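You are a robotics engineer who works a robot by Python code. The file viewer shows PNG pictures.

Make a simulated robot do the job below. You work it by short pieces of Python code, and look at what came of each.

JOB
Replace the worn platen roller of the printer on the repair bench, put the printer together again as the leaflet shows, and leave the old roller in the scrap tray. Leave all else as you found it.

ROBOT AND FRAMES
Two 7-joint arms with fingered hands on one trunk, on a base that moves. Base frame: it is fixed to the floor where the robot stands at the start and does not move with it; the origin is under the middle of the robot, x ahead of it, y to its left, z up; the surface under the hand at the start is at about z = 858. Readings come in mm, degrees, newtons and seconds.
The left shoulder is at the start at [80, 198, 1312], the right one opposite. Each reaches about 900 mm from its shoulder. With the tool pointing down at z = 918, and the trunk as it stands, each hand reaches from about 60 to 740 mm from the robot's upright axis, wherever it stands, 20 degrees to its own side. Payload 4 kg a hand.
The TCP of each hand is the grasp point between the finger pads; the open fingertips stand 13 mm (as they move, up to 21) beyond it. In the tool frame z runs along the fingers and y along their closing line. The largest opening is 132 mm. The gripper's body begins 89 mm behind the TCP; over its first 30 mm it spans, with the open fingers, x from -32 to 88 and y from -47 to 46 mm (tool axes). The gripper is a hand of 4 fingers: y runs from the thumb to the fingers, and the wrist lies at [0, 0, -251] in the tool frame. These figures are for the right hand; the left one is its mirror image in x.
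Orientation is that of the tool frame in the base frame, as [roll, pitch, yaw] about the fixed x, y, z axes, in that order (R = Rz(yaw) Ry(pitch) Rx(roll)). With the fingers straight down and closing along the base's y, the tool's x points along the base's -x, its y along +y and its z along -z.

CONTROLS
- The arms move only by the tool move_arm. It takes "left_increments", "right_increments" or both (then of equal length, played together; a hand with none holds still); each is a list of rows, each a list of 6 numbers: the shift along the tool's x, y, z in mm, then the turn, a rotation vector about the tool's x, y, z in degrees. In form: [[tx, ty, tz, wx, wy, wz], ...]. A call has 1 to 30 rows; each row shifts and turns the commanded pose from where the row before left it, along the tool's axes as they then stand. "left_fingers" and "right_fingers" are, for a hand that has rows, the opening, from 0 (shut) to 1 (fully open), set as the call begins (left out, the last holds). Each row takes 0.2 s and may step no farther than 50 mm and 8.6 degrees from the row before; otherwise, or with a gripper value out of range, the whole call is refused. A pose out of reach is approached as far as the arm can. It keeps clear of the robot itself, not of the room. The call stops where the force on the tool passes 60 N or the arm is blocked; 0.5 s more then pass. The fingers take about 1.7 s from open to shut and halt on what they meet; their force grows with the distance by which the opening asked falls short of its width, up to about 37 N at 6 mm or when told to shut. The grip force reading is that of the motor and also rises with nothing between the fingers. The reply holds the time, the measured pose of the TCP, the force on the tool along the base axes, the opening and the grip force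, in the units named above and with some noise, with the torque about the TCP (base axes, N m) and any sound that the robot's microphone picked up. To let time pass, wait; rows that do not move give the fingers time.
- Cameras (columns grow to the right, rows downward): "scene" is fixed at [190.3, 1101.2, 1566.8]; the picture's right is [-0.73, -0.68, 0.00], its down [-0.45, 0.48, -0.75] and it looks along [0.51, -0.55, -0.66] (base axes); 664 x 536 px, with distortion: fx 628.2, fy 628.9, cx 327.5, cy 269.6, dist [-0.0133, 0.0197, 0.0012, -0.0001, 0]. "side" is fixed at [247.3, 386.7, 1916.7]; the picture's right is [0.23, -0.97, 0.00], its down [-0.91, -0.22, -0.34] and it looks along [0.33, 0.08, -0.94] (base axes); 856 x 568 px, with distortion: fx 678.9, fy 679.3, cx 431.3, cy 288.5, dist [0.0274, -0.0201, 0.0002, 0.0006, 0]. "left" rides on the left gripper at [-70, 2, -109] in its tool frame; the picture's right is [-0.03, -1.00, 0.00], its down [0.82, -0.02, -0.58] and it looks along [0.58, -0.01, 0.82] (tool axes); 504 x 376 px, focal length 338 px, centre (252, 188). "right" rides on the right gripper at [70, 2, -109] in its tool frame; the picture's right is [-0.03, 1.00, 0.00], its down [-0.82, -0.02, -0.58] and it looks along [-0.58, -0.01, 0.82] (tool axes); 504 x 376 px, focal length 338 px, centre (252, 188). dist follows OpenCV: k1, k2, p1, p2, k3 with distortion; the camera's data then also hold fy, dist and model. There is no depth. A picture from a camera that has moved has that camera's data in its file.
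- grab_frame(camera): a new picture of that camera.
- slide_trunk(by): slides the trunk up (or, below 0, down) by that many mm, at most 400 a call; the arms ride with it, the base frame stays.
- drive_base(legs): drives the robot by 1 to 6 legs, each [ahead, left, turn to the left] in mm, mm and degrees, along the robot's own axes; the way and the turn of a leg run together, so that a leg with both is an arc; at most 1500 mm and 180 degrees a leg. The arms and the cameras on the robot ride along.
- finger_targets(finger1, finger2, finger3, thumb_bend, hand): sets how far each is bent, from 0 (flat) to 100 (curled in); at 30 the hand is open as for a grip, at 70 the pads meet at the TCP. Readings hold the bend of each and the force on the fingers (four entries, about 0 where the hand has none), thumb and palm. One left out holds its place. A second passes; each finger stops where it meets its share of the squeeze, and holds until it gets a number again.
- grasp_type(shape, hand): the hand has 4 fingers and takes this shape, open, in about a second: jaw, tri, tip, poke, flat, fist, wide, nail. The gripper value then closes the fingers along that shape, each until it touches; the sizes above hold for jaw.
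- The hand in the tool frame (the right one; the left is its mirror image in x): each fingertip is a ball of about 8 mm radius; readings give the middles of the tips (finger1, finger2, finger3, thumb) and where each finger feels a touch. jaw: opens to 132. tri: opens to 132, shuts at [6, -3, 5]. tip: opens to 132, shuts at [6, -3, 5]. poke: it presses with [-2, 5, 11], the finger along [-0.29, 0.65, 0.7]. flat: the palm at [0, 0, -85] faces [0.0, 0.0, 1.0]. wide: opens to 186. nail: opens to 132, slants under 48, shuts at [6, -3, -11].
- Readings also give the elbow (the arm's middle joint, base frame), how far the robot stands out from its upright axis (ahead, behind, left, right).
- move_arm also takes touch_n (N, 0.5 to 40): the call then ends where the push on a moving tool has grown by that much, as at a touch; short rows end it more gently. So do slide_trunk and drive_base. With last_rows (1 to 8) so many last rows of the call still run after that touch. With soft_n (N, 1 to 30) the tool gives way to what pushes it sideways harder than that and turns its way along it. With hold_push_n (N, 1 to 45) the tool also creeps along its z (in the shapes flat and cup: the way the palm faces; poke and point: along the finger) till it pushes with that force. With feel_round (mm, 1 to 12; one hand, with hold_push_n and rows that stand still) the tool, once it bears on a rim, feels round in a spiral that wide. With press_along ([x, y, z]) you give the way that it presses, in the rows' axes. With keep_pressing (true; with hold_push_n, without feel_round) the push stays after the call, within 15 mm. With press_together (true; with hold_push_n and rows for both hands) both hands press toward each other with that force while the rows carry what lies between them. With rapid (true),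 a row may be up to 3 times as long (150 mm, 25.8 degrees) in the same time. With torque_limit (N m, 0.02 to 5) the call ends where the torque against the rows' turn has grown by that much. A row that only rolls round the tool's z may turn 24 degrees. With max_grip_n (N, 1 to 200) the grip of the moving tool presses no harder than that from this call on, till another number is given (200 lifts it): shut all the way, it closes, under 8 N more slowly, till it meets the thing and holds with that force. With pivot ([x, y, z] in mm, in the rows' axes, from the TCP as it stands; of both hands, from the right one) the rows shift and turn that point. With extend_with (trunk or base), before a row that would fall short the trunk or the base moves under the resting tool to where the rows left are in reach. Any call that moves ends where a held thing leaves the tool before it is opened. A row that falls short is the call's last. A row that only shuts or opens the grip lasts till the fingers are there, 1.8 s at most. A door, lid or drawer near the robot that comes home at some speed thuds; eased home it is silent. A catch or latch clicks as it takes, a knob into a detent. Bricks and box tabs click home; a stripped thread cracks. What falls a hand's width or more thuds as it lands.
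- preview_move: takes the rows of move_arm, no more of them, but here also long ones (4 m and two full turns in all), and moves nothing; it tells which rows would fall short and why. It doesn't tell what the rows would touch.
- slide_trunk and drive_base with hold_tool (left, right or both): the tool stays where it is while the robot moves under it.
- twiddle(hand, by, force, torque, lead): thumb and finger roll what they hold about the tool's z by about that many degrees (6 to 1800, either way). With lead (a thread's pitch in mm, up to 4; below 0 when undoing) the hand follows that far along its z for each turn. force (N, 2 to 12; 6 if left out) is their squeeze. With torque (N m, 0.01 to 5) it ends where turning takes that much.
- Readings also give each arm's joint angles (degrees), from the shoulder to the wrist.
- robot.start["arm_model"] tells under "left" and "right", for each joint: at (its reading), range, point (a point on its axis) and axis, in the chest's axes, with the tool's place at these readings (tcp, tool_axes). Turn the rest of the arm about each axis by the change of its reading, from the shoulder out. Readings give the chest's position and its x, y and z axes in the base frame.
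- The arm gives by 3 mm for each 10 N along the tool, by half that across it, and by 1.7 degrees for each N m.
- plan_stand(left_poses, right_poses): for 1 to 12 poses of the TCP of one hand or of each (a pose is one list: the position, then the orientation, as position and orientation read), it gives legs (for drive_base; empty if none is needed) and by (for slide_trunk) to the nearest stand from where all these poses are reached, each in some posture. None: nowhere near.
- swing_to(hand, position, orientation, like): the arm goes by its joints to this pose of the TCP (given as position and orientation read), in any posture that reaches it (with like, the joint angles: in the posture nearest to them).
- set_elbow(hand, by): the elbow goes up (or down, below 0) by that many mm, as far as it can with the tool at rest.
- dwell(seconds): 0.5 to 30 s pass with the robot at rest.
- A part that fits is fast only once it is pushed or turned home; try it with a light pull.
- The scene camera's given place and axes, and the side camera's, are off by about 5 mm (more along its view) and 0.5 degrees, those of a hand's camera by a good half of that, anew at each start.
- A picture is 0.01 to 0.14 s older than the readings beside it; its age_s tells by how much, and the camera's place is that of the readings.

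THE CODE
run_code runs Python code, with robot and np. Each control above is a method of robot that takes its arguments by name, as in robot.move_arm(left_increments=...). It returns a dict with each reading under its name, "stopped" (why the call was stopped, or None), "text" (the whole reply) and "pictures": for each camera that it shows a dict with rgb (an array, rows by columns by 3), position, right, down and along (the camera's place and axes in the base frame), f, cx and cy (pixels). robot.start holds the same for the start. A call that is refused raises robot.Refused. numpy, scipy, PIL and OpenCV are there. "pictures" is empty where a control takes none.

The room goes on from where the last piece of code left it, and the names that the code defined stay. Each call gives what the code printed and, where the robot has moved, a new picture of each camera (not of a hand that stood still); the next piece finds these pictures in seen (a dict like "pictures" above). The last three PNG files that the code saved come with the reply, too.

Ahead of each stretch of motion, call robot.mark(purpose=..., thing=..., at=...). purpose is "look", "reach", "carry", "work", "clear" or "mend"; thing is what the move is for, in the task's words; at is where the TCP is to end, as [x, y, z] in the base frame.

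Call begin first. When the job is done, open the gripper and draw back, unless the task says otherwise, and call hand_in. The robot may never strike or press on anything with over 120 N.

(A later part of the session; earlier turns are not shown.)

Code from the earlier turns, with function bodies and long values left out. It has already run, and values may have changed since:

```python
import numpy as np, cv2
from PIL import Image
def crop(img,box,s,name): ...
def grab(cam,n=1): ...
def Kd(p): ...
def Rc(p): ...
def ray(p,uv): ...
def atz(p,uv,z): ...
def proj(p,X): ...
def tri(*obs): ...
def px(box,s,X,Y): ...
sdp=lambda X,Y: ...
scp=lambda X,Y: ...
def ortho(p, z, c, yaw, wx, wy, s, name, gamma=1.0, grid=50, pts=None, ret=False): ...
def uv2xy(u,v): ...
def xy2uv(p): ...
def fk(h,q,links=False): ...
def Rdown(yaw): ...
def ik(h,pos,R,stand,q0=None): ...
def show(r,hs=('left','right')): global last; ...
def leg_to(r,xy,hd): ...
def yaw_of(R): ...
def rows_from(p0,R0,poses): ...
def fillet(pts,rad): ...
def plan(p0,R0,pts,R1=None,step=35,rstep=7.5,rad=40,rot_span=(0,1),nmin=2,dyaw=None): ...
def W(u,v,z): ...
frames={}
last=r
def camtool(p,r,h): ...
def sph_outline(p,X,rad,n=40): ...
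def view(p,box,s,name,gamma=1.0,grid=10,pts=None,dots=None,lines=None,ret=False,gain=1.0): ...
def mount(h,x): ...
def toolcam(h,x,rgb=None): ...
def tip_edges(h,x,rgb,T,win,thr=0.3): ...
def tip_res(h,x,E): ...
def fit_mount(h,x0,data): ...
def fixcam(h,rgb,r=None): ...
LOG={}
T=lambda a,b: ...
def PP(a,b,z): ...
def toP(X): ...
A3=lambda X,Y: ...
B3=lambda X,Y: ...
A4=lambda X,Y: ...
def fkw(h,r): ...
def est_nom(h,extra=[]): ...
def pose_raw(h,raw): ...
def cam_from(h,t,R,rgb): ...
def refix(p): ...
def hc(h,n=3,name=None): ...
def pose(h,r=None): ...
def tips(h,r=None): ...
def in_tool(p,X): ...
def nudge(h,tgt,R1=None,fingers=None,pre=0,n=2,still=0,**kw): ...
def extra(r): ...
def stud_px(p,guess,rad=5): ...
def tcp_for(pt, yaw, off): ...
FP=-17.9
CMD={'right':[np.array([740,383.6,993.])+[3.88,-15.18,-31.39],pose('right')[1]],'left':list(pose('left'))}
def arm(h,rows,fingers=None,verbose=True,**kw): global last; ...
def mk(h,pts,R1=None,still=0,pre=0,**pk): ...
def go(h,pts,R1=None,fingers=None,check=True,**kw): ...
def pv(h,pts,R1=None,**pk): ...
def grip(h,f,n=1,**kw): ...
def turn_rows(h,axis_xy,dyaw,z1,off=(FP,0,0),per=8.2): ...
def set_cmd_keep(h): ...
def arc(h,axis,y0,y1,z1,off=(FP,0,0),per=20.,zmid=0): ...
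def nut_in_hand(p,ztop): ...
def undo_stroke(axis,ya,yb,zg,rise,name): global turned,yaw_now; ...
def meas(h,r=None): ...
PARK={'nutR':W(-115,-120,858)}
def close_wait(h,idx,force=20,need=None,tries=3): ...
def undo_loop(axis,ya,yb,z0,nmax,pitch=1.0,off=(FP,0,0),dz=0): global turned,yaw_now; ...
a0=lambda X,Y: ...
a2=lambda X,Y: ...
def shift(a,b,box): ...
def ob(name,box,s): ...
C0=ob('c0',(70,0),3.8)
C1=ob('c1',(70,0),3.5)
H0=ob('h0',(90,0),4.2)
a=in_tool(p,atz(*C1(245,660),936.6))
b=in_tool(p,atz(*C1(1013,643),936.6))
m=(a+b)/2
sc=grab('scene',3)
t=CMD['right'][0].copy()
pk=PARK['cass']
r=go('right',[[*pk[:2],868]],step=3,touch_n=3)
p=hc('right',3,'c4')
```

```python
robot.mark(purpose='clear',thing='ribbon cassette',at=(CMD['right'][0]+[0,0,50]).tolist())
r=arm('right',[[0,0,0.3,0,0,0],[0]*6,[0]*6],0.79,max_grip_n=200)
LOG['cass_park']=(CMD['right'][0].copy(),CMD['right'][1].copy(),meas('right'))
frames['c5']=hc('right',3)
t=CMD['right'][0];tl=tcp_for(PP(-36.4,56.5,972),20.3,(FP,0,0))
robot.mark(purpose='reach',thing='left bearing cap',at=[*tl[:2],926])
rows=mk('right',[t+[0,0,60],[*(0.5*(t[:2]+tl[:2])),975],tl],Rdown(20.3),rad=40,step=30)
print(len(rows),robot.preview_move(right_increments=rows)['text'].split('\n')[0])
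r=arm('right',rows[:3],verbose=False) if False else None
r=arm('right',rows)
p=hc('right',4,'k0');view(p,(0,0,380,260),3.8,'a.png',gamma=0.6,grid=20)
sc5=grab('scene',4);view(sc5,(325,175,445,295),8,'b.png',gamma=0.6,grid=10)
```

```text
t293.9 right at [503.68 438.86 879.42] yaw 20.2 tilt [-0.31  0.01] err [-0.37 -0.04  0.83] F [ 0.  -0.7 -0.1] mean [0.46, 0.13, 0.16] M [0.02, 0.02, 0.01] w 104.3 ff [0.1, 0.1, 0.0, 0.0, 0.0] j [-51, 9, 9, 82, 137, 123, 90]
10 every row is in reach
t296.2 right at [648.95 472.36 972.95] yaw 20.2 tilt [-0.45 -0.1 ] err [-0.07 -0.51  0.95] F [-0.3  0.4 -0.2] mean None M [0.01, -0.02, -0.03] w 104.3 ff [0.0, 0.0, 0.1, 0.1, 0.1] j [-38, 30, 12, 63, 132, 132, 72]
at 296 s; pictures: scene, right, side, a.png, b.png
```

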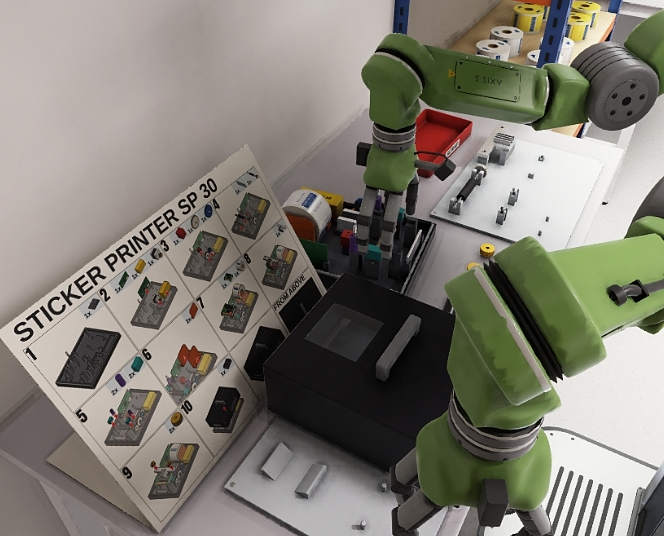

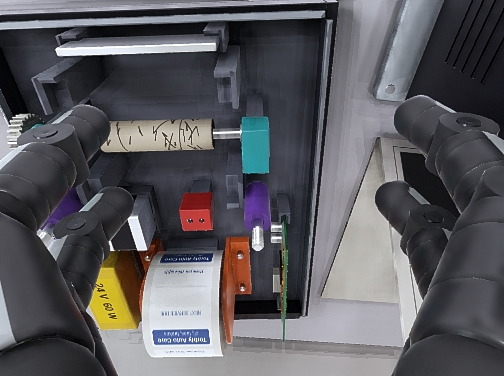

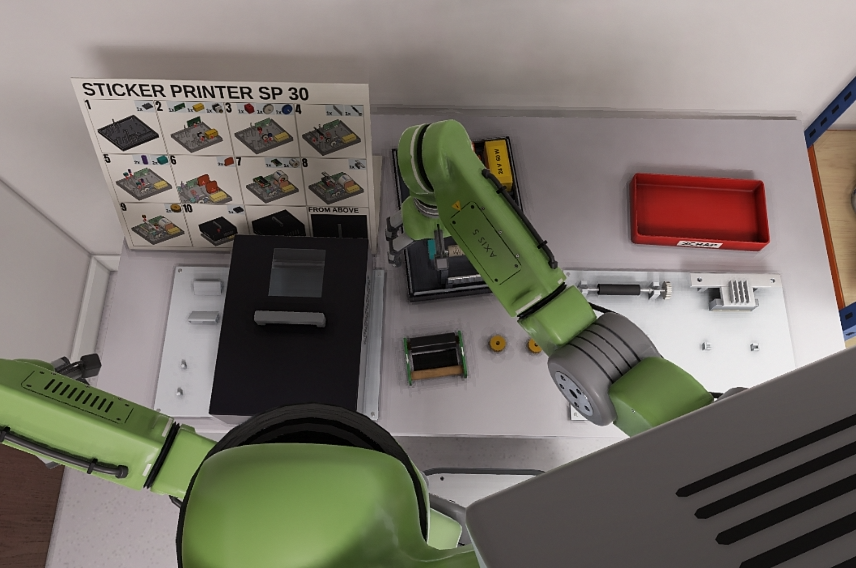

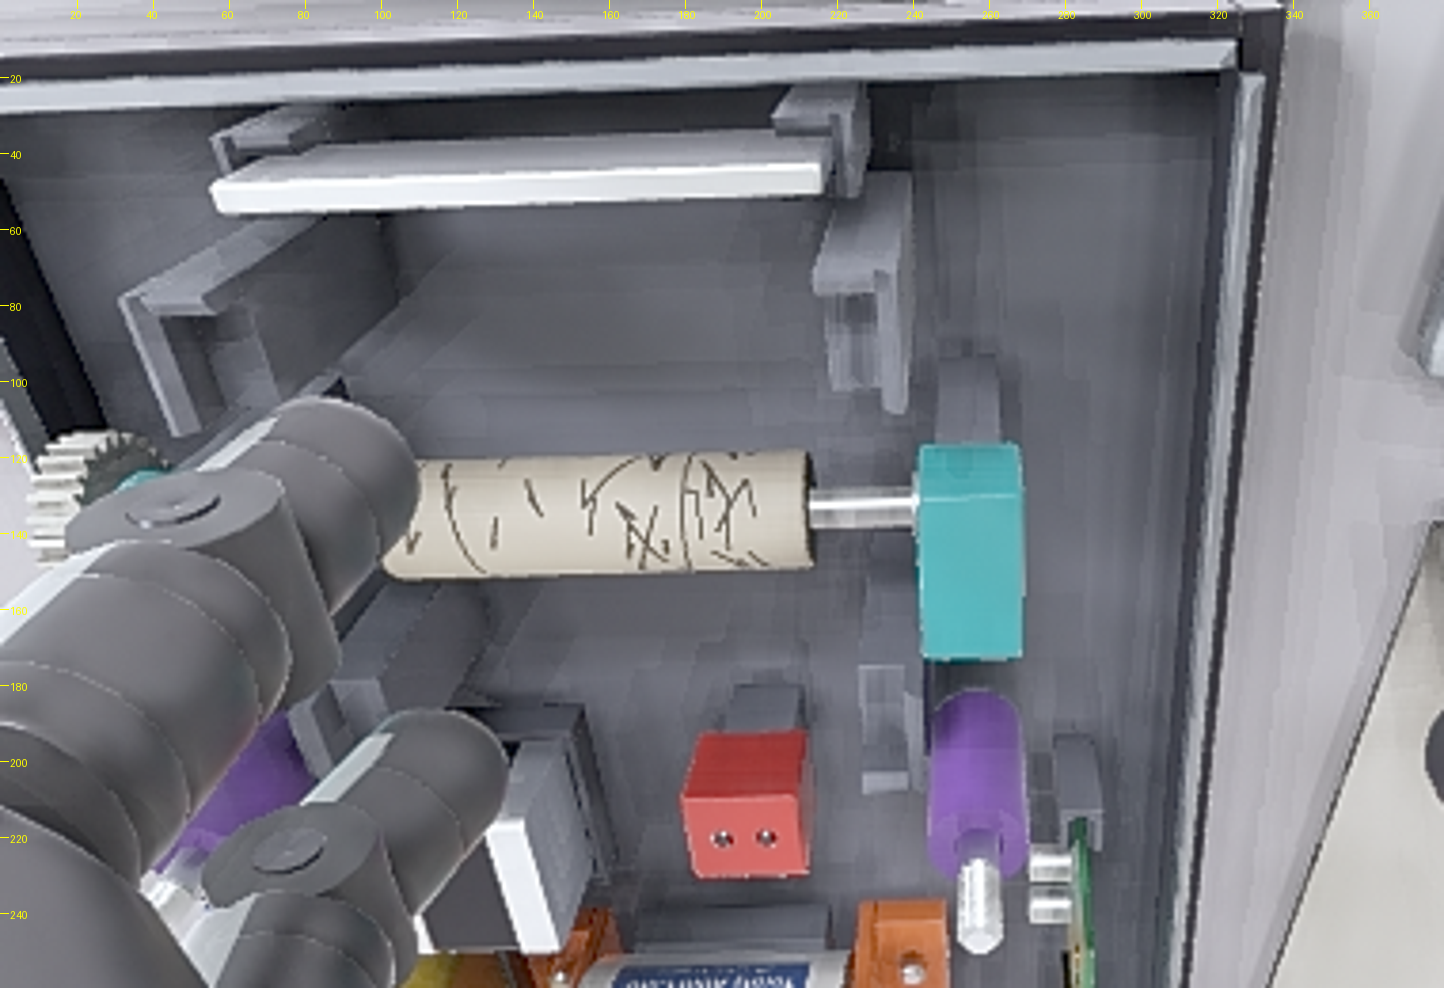

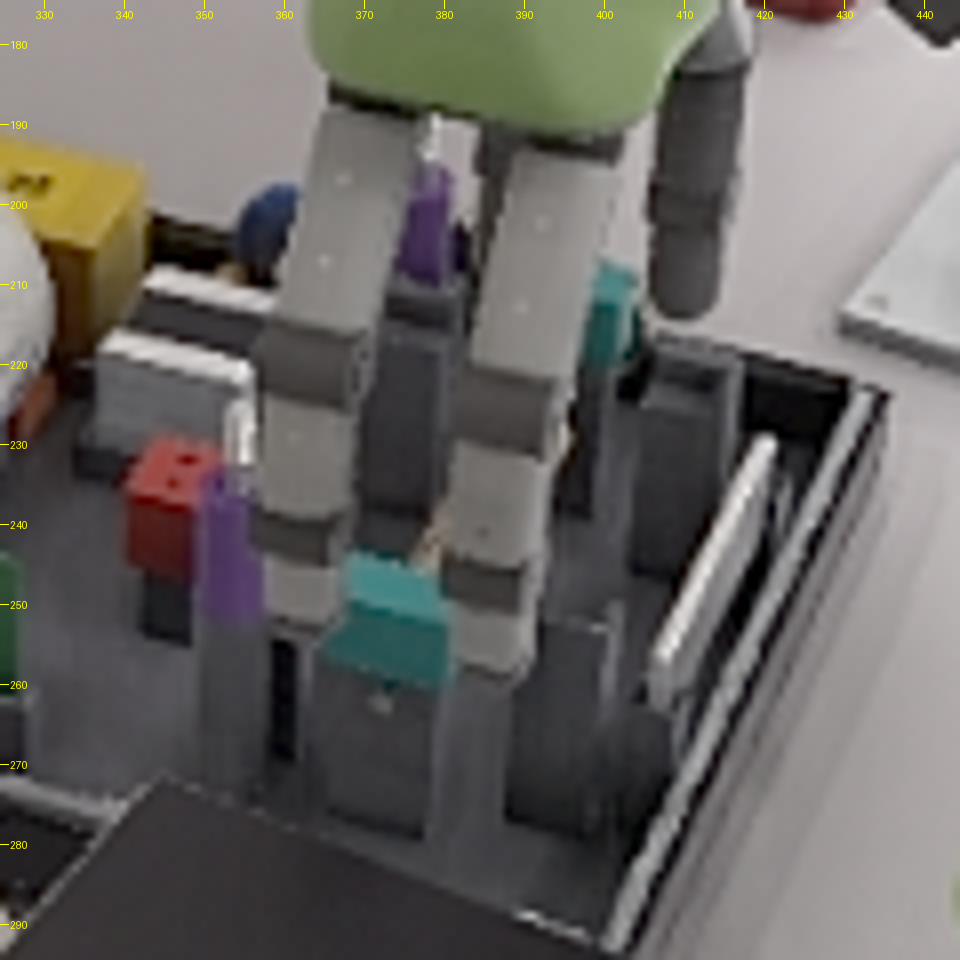

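```python
K0=ob('k0',(0,0),3.8);C2=ob('c2',(70,0),3.5);C3=ob('c3',(70,0),3.5);R9=ob('r9',(150,100),6);R7=ob('r7',(150,80),6)
def tp(*o):
    X,e=tri(*o);return toP(X),e
print('postL outer wall front top',tp(K0(892,271),C3(1079,119),C0(1090,52)))
print('postR outer wall front top',tp(K0(119,299),C3(211,146),C0(297,80)))
print('capL FO top',tp(K0(1023,493),C0(1184,296)),'BO',tp(K0(1022,657),C0(1153,477),C2(1163,625)))
for n,q in dict(FI=(917,497),FO=(1023,493),BI=(922,660),BO=(1022,657)).items(): print(n,toP(atz(*K0(*q),924.3)))
print('stud',toP(atz(*K0(980,935),959.4)))
print('rollerL end',toP(atz(*K0(812,510),902)),'dia',np.linalg.norm(atz(*K0(800,452),902)-atz(*K0(800,568),902)))
print('TCP',toP(frames['k0']['t']))
view(frames['r4'],(270,30,360,120),11,'a.png',gamma=0.8,grid=10)
view(frames['c0'],(95,55,175,135),11,'b.png',gamma=0.8,grid=10)
view(frames['r9'],(280,75,370,165),11,'c.png',gamma=0.8,grid=10)
```

```text
postL outer wall front top (array([-78. ,  48.1, 920. ]), [0.6, 0.9, 0.5])
postR outer wall front top (array([-77.6, -51.2, 916.5]), [0.3, 0.5, 0.2])
capL FO top (array([-48.5,  64.1, 921.3]), [0.3, 0.3]) BO (array([-24. ,  63.4, 925.5]), [1.0, 0.3, 0.8])
FI [-50.2  49.7 924.3]
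FO [-50.2  63.9 924.3]
BI [-24.4  49.  924.3]
BO [-24.4  63.5 924.3]
stud [ -3.5  56.3 959.4]
rollerL end [-38.1  32.3 902. ] dia 19.60037317323371
TCP [-54.8  55.5 972.1]
at 296 s; pictures: a.png, b.png, c.png
```

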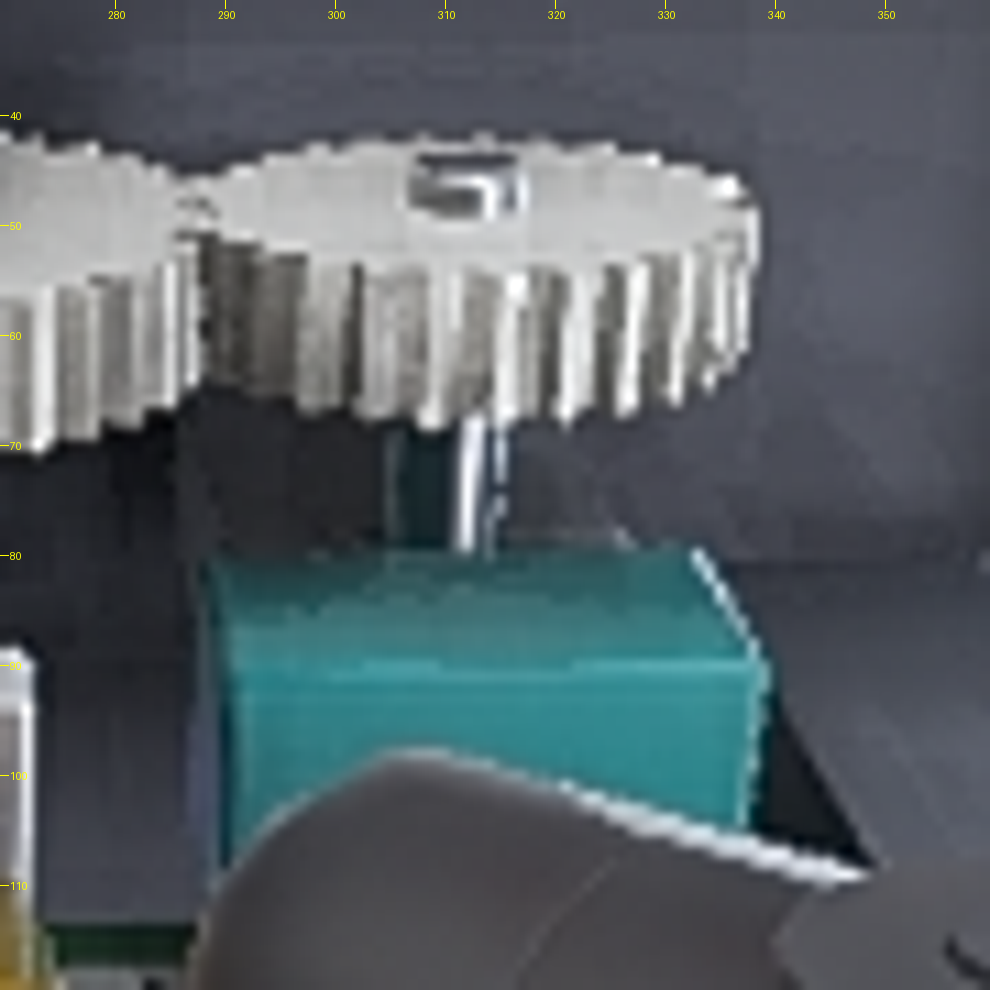

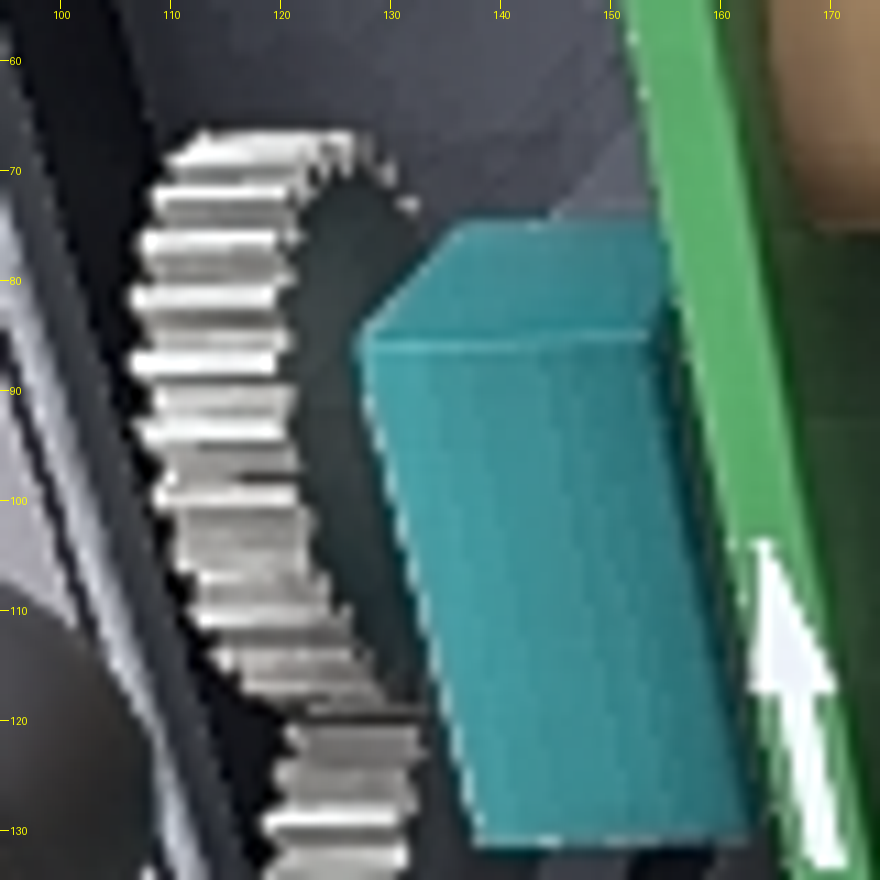

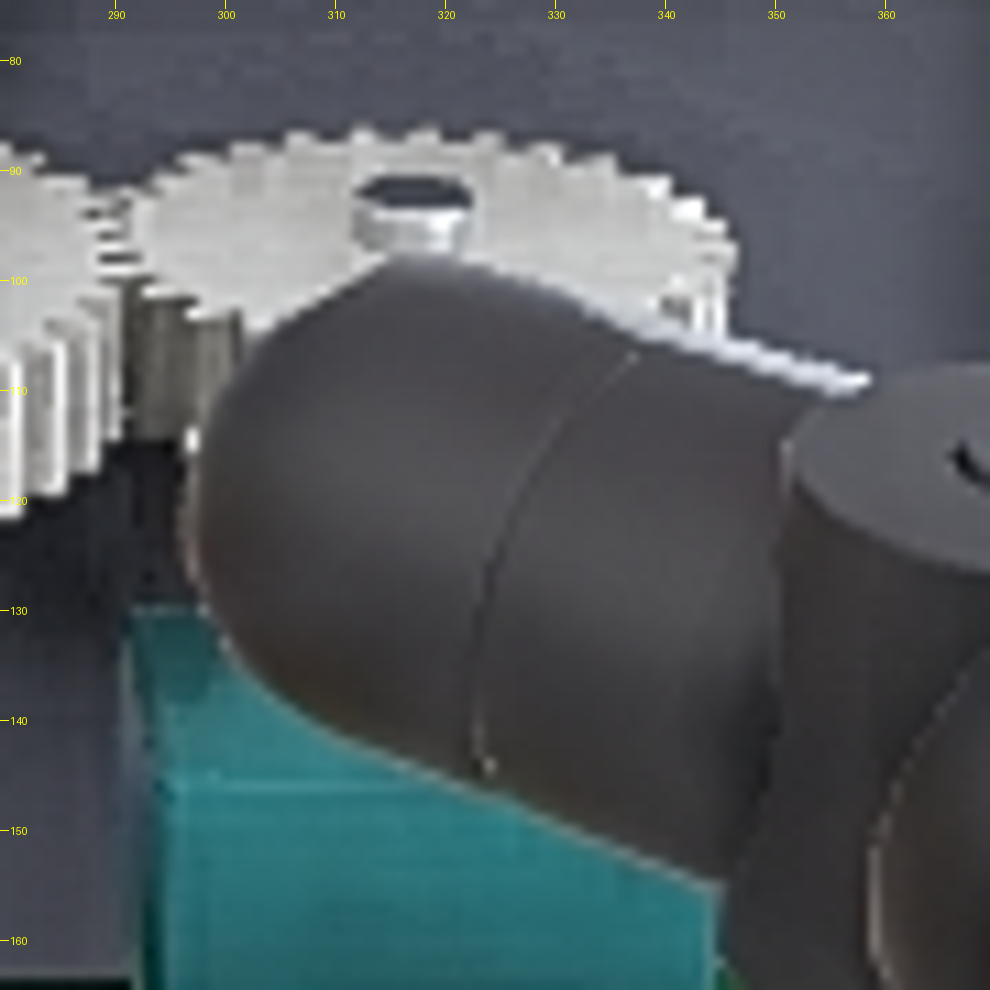

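```python
print('shaft end',tp((frames['r4'],(312,44.3)),(frames['r9'],(317,91.8)),B3(575,218)))
def ring(a,b,z,r,n=48): return [PP(a+r*np.cos(t),b,z+r*np.sin(t)) for t in np.linspace(0,2*np.pi,n)]
def boxl(a0,a1,b0,b1,z0,z1):
    c=lambda a,b,z:PP(a,b,z)
    return [[c(a0,b0,z),c(a1,b0,z),c(a1,b1,z),c(a0,b1,z),c(a0,b0,z)] for z in(z0,z1)]
def over(name,box,s,L,da=0,db=0):
    q=frames[name];d=PP(da,db,0)-PP(0,0,0)
    return view(q,box,s,None,gamma=0.8,grid=10,lines=[proj(q,np.array(l)+d) for l in L],ret=True)
L=[ring(-35.7,-71.6,900,15.3),ring(-35.7,-79.4,900,15.3)]+boxl(-48.7,-22.7,-64.7,-50.7,908,923.5)
ims=[over('r4',(270,30,360,120),7,L),over('c0',(95,55,185,145),7,L,-1,-0.8),over('r3',(225,85,315,175),7,L),over('r9',(280,75,370,165),7,L)]
M=Image.new('RGB',(1260,1260))
for i,im in enumerate(ims):M.paste(im,(630*(i%2),630*(i//2)))
M.save('a.png')
```

```text
shaft end (array([-36. , -81.9, 897.5]), [0.3, 0.8, 0.5])
at 296 s; pictures: a.png
```

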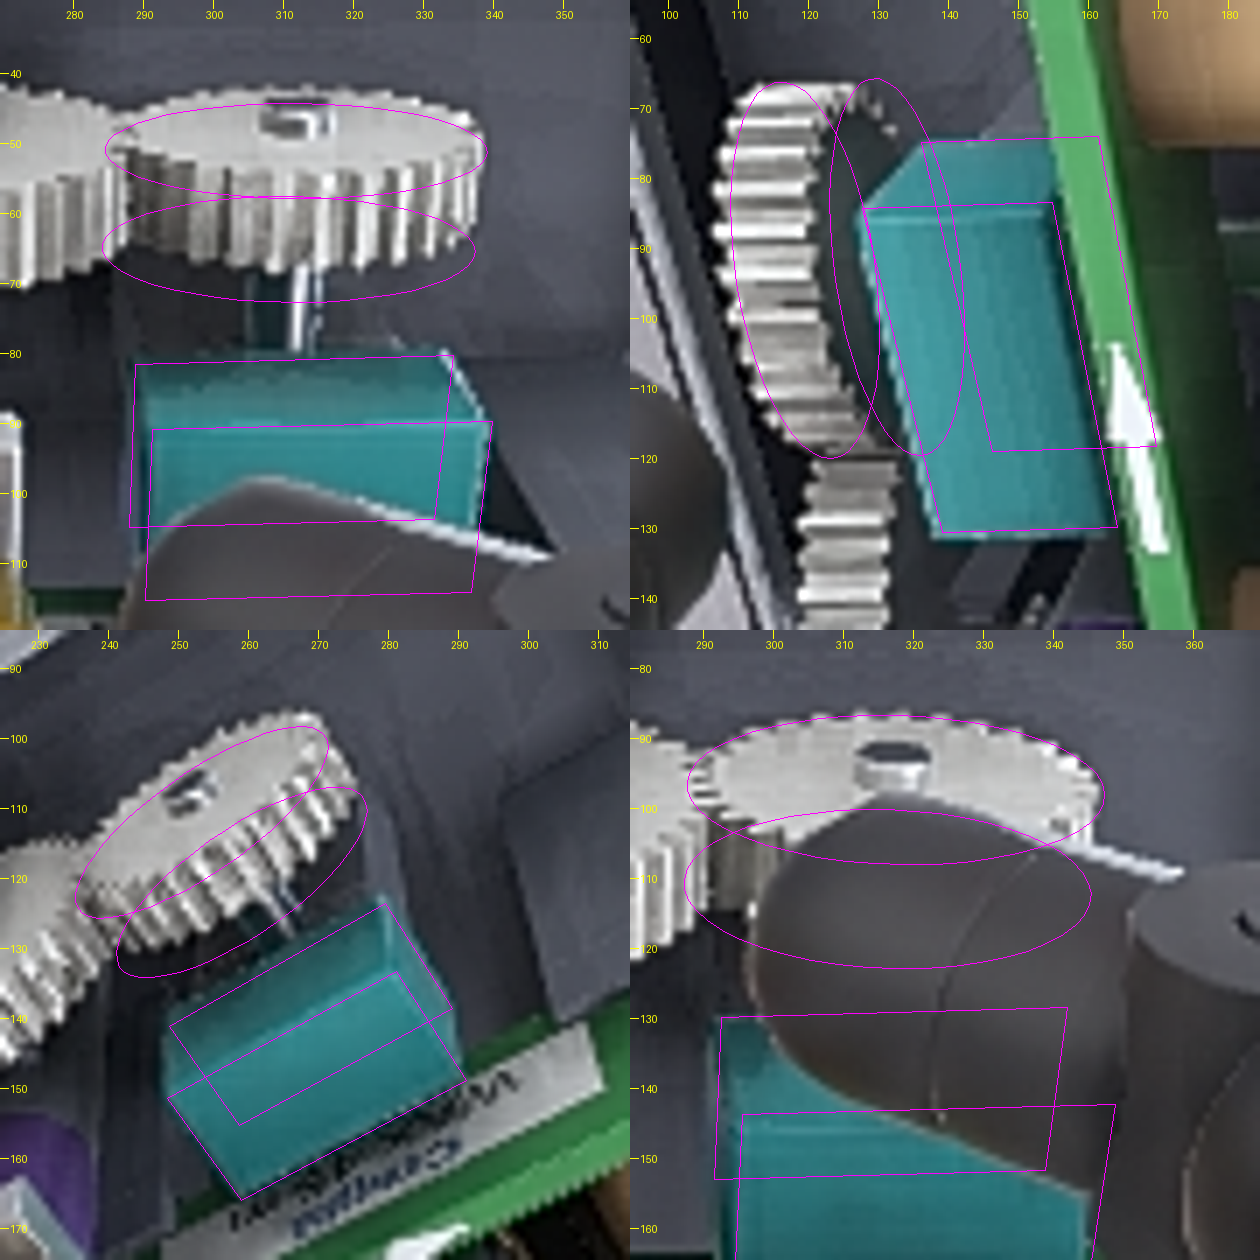

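```python
def ft(h='right',**kw):
    r=robot.finger_targets(hand=h,**kw);global last;last=r
    print('t',r['clock'],'bend',r[h+'_bend'],'tips',r[h+'_fingertips'],'ff',r[h+'_finger forces'],'touch',r.get(h+'_touch'),'F',r[h+'_wrist_force'],'w',r[h+'_width'],r['stopped']);return r
r=ft(finger2=62.5,finger3=62.5)
capL=PP(-37.3,56.5,923.6)
d=capL-(frames['k0']['t']+frames['k0']['R']@[FP,0,0]);tl=CMD['right'][0]+d;tl[2]=935
r=go('right',[tl],Rdown(20.3),step=10)
p=hc('right',3,'k1');view(p,(150,90,350,260),6,'a.png',gamma=0.7,grid=10,lines=[proj(p,l) for l in boxl(-50.2,-24.4,49.4,63.7,908,923.6)])
```

```text
t 297.3 bend [38.0, 62.0, 62.0, 41.0] tips [[18.3, 59.2, 5.3], [-18.2, 22.5, 4.7], [-18.1, -22.2, 4.7], [17.3, -60.0, 4.9]] ff [0.0, 0.0, 0.1, 0.0, 0.1, 0.0] touch None F [0.1, -0.4, -0.6] w 105.7 None
t298.7 right at [647.95 474.01 936.77] yaw 20.2 tilt [0.08 0.27] err [-0.31  0.4   1.77] F [ 0.1 -0.7  1.7] mean None M [0.03, -0.01, 0.02] w 105.3 ff [0.1, 0.0, 0.0, 0.1, 0.0] j [-39, 31, 7, 61, 138, 122, 79]
at 299 s; pictures: scene, right, side, a.png
```

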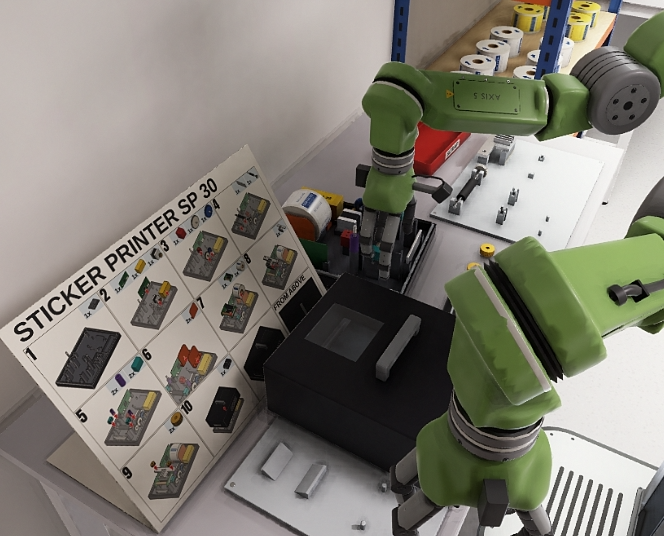

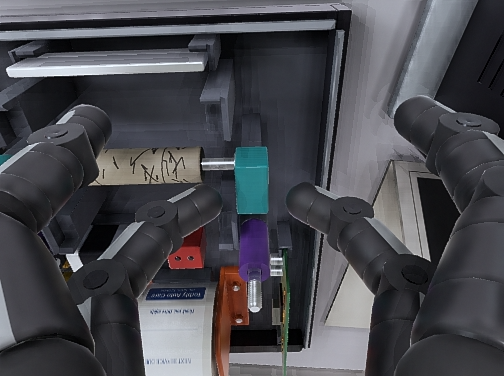

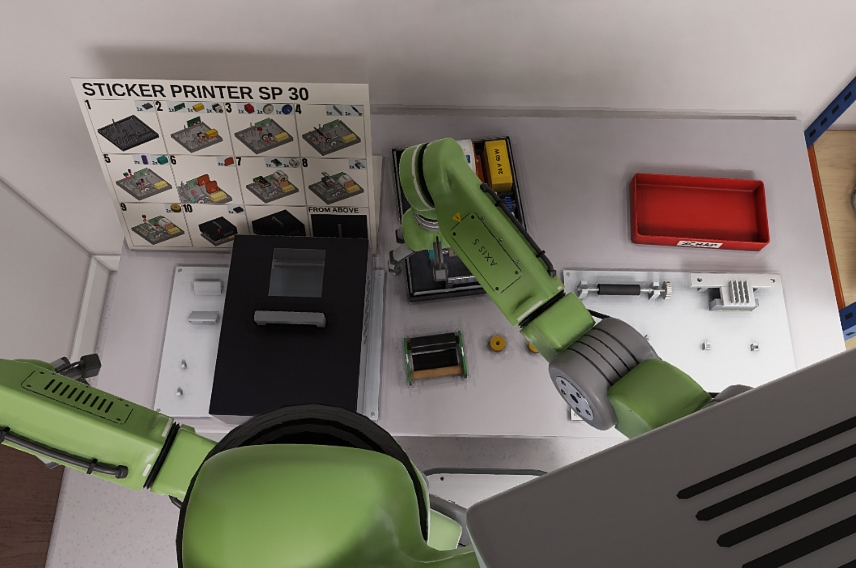

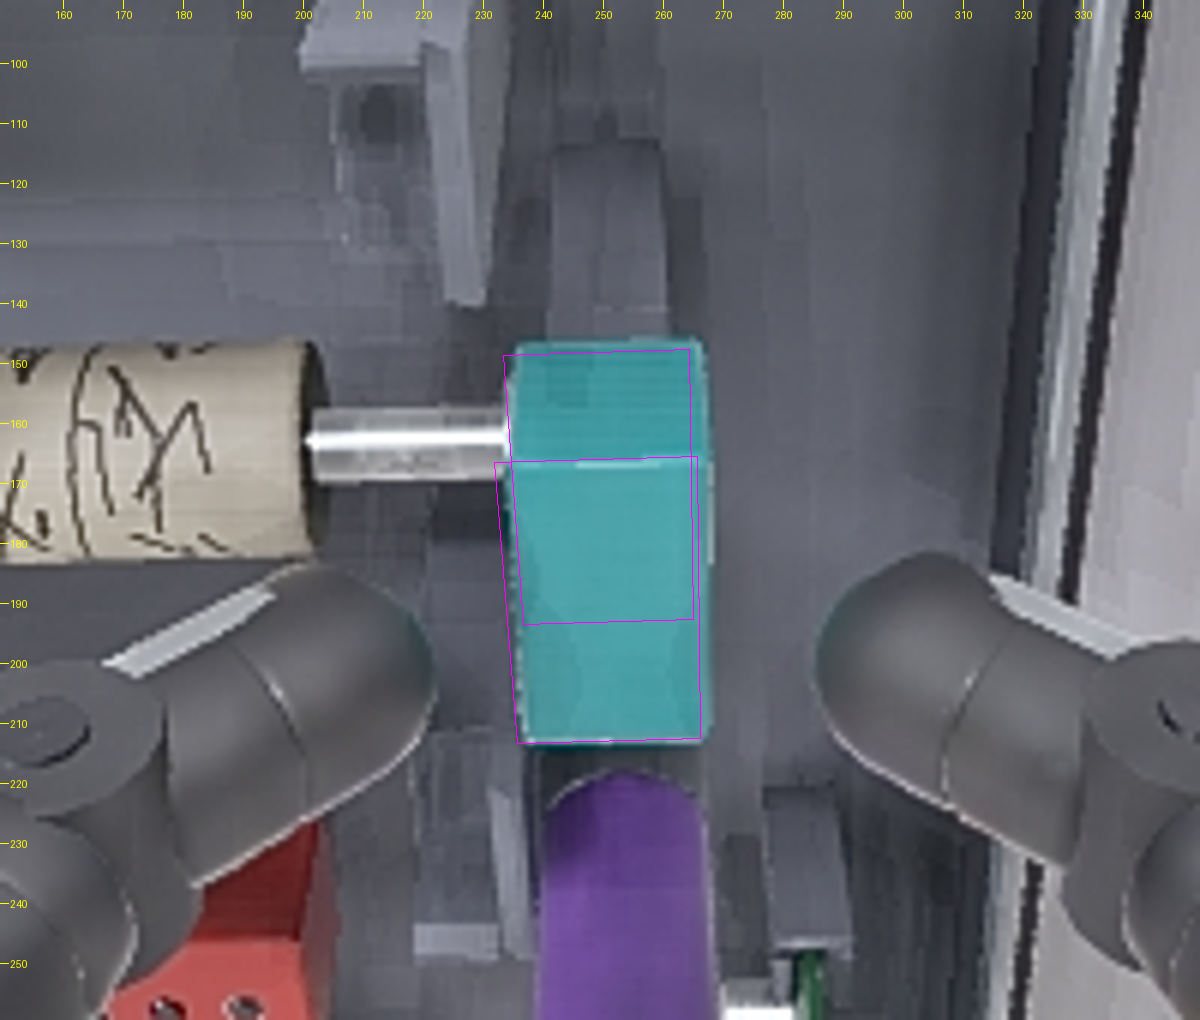

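```python
p=frames['k1'];K1=ob('k1',(150,90),6)
c=np.mean([in_tool(p,atz(*K1(*q),923.6)) for q in [(508,463),(712,460),(523,744),(705,741)]],0);print('cap top centre in tool',c)
r=arm('right',np.outer([.15,.25,.25,.2,.15],[c[0]-FP,c[1],c[2]-0.6,0,0,0]),touch_n=4)
r=ft(finger2=76,finger3=76)
p=hc('right',3,'k2');view(p,(150,90,350,260),6,'a.png',gamma=0.7,grid=10)
print(toP(p['t']),toP(meas('right')[0]))
```

```text
cap top centre in tool [-18.14  -0.82  13.12]
t300.1 right at [647.89 473.81 923.51] yaw 20.2 tilt [0.09 0.34] err [-0.8   0.77  0.59] F [ 0.  -1.3 -0.1] mean None M [0.01, 0.0, 0.01] w 105.3 ff [0.0, 0.1, 0.0, 0.0, 0.0] j [-39, 31, 6, 60, 140, 119, 81]
t 301.0 bend [38.0, 68.0, 68.0, 41.0] tips [[18.3, 59.2, 5.3], [-17.8, 13.2, 3.8], [-18.5, -12.2, 4.0], [17.3, -60.0, 4.9]] ff [0.1, 11.9, 11.8, 0.0, 0.0, 0.0] touch [None, [-18.0, 7.7, 4.0], [-18.3, -6.9, 3.5], None] F [0.3, -0.4, 0.8] w 105.3 None
[-54.9  57.  924. ] [-55.   57.8 923.6]
at 301 s; pictures: scene, right, side, a.png
```

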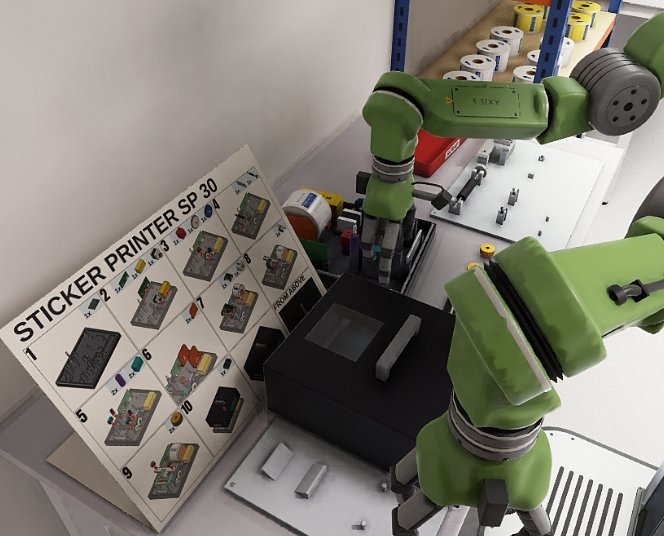

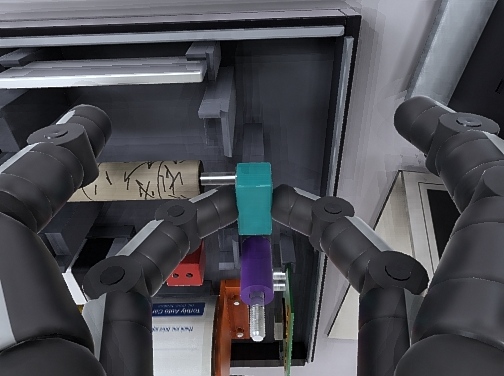

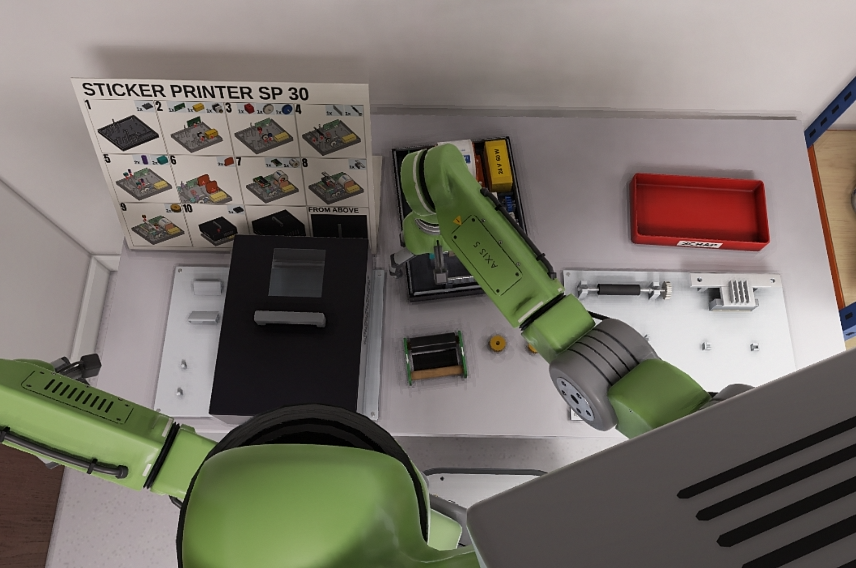

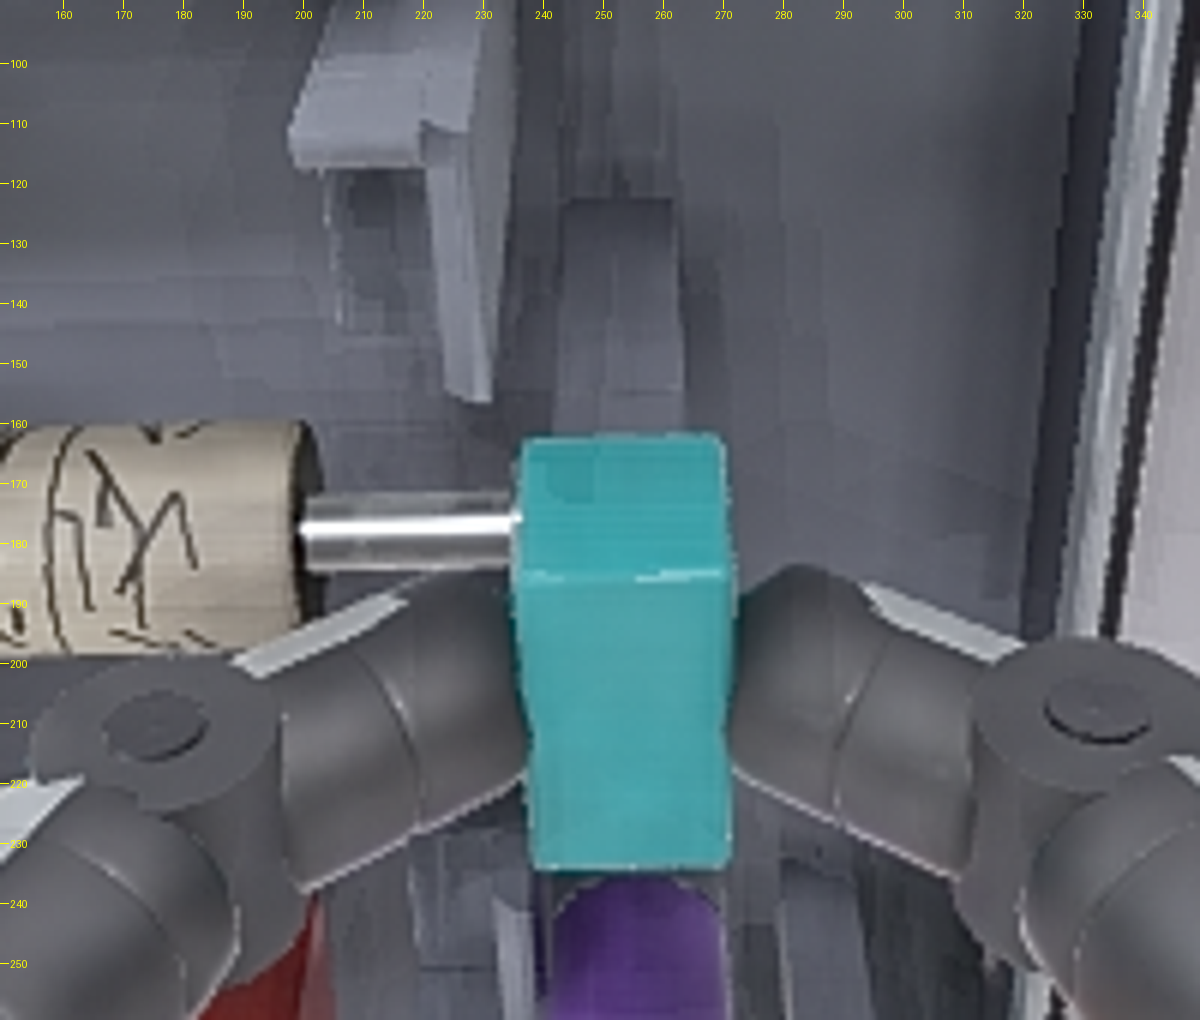

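```python
LOG['capL_home']=(CMD['right'][0].copy(),CMD['right'][1].copy(),meas('right'))
PARK['capL']=W(-185,-65,858)
robot.mark(purpose='carry',thing='left bearing cap',at=tcp_for(PARK['capL']+[0,0,14],20.3,(FP,0,0)).tolist())
r=go('right',[CMD['right'][0]+[0,0,20]],step=3.5,touch_n=16)
p=hc('right',3,'k3');view(p,(150,90,350,260),6,'a.png',gamma=0.7,grid=10)
sc=grab('scene',3);view(sc,(345,205,425,290),10,'b.png',gamma=0.6)
```

```text
t302.9 right at [647.99 473.58 943.53] yaw 20.2 tilt [0.14 0.33] err [-0.5   0.35  0.46] F [ 0.2 -0.2 -0.5] mean None M [0.01, 0.02, 0.01] w 105.3 ff [0.0, 11.9, 11.9, 0.0, 0.0] j [-39, 30, 8, 62, 137, 124, 78]
   tips [[18.3, 59.2, 5.3], [-17.8, 13.2, 3.8], [-18.5, -12.2, 4.0], [17.3, -60.0, 4.9]] touch [None, [-17.7, 8.7, 4.5], [-17.9, -6.7, 3.9], None]
at 303 s; pictures: scene, right, side, a.png, b.png
```

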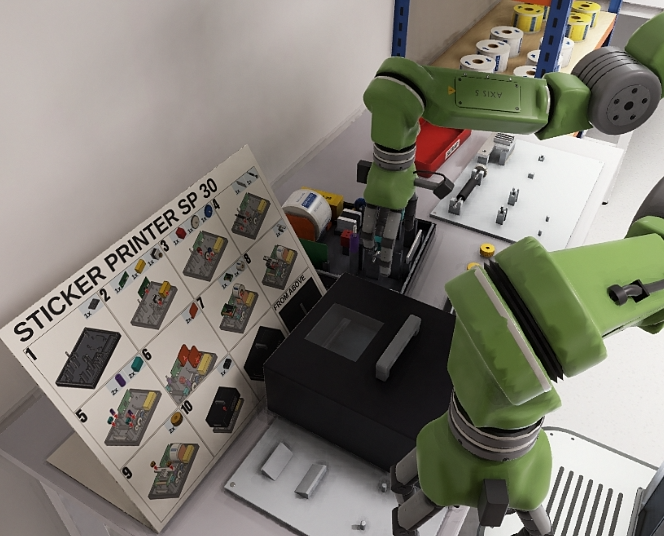

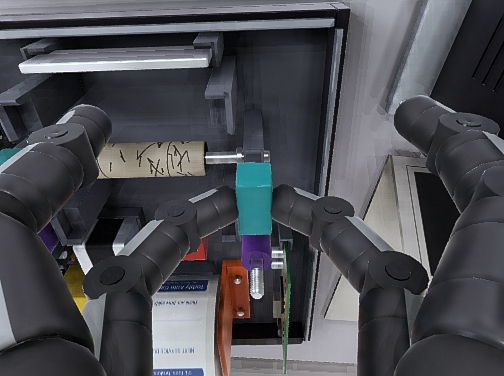

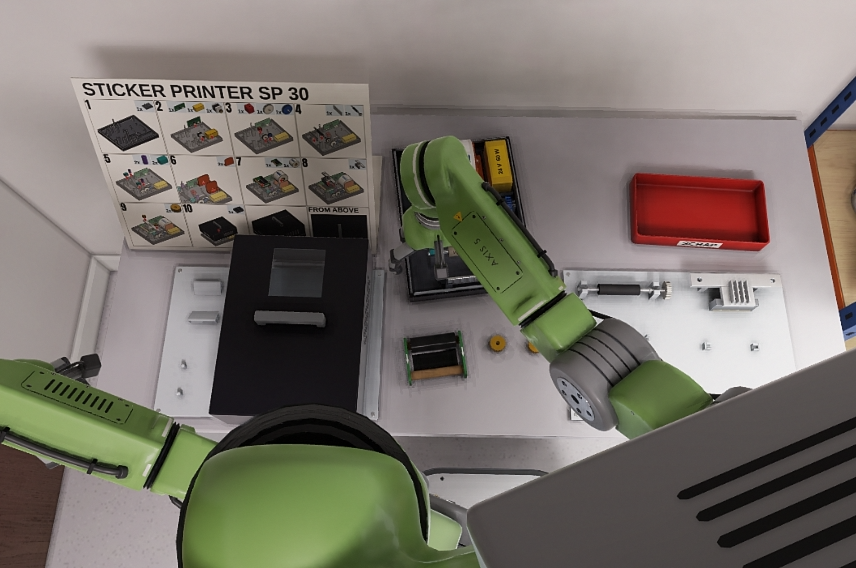

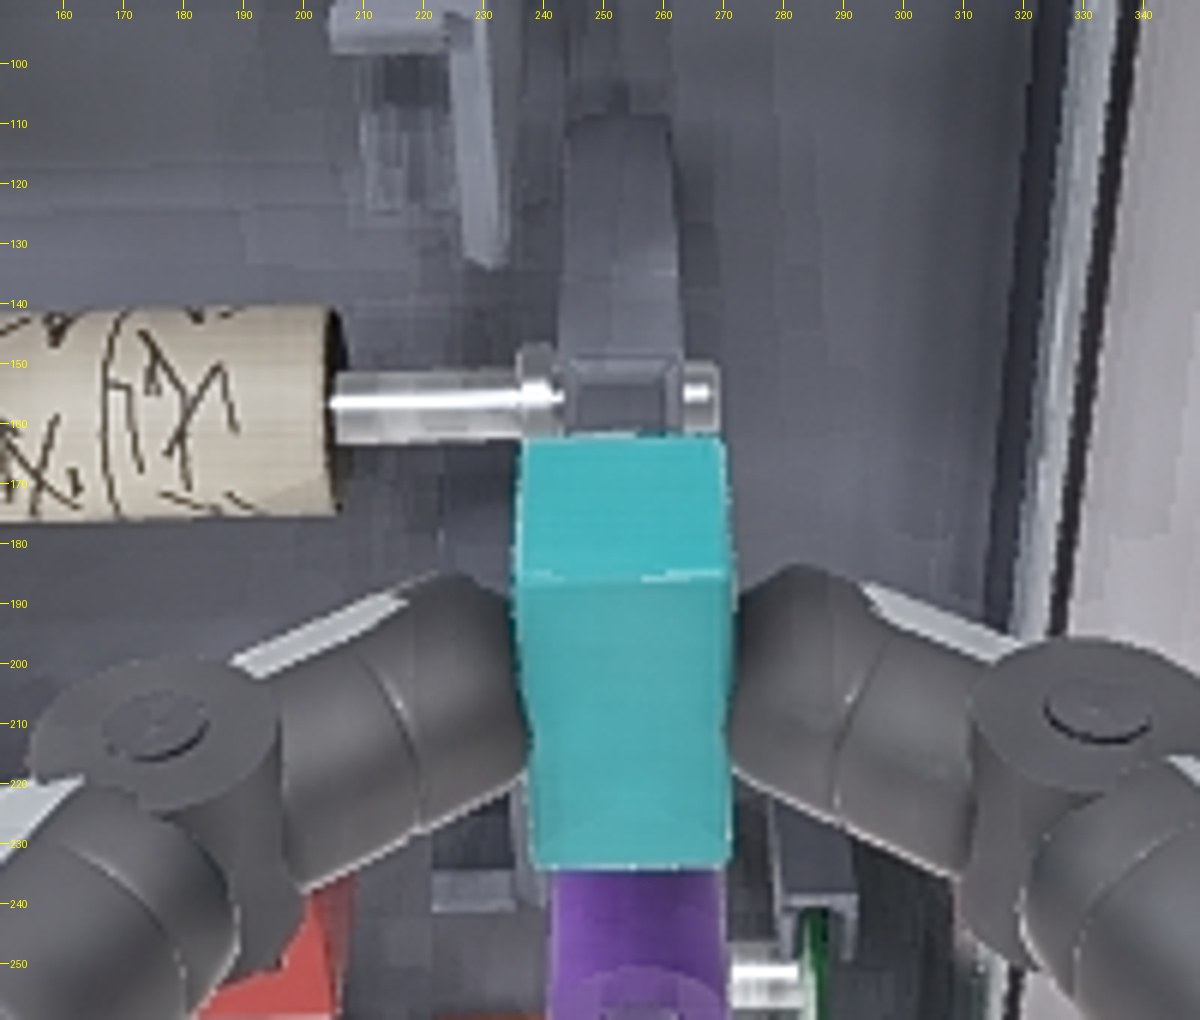

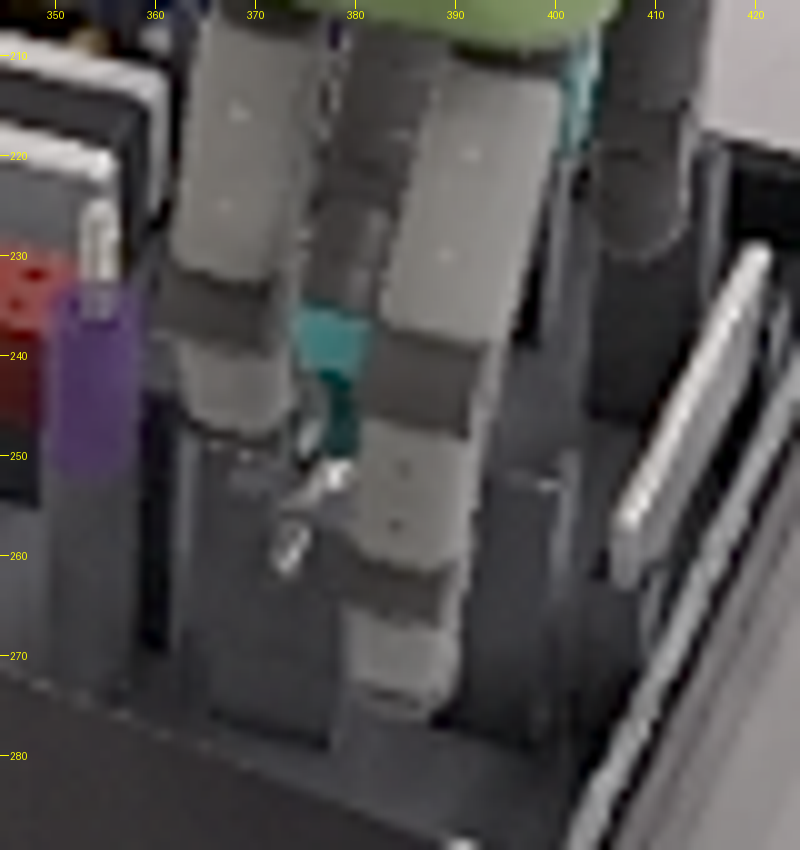

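```python
PARK['capL']=W(-192,-70,858);pk=tcp_for(PARK['capL'],20.3,(FP,0,0));t=CMD['right'][0].copy()
r=go('right',[t+[0,0,16],[*(0.8*pk[:2]+0.2*t[:2]),955],[*pk[:2],915],[*pk[:2],879]],Rdown(20.3),rad=35,step=30)
r=go('right',[[*pk[:2],862]],step=2.5,touch_n=2.5)
p=hc('right',3,'k4');view(p,(150,90,350,260),5,'a.png',gamma=0.7,grid=10)
sd=grab('side',3);view(sd,(412,190,532,300),9,'b.png',gamma=0.55,grid=10)
sc=grab('scene',3);view(sc,(325,175,445,295),9,'c.png',gamma=0.55,grid=10)
```

```text
t306.1 right at [461.01 314.07 878.93] yaw 20.2 tilt [ 0.19 -0.16] err [ 0.1   0.18 -0.07] F [-0.3 -0.8 -0.3] mean None M [0.0, 0.02, 0.01] w 105.3 ff [0.0, 11.9, 11.9, 0.0, 0.1] j [-48, -16, 13, 105, 134, 128, 85]
   tips [[18.3, 59.2, 5.3], [-17.8, 13.2, 3.8], [-18.5, -12.2, 4.0], [17.3, -60.0, 4.9]] touch [None, [-18.1, 7.9, 4.5], [-17.5, -7.0, 3.7], None]
t308.4 right at [461.1  313.53 866.97] yaw 20.3 tilt [ 0.28 -0.09] err [ 0.19 -0.36  4.97] F [ 0.1 -0.7 -0.1] mean None M [-0.02, 0.03, -0.03] w 105.3 ff [0.0, 12.7, 12.6, 0.1, 0.1] j [-48, -15, 11, 104, 136, 124, 87]
   STOP stopped in row 9 (right hand): the force on the tool changed by as much as was asked; the commanded pose now lies on the row's line, as far along as the tool got
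   tips [[18.3, 59.2, 5.3], [-17.8, 12.6, 2.5], [-18.5, -12.2, 4.0], [17.3, -60.0, 4.9]] touch [None, [-17.8, 6.5, 3.3], [-17.6, -7.2, 3.2], None]
at 308 s; pictures: scene, right, side, a.png, b.png, c.png
```

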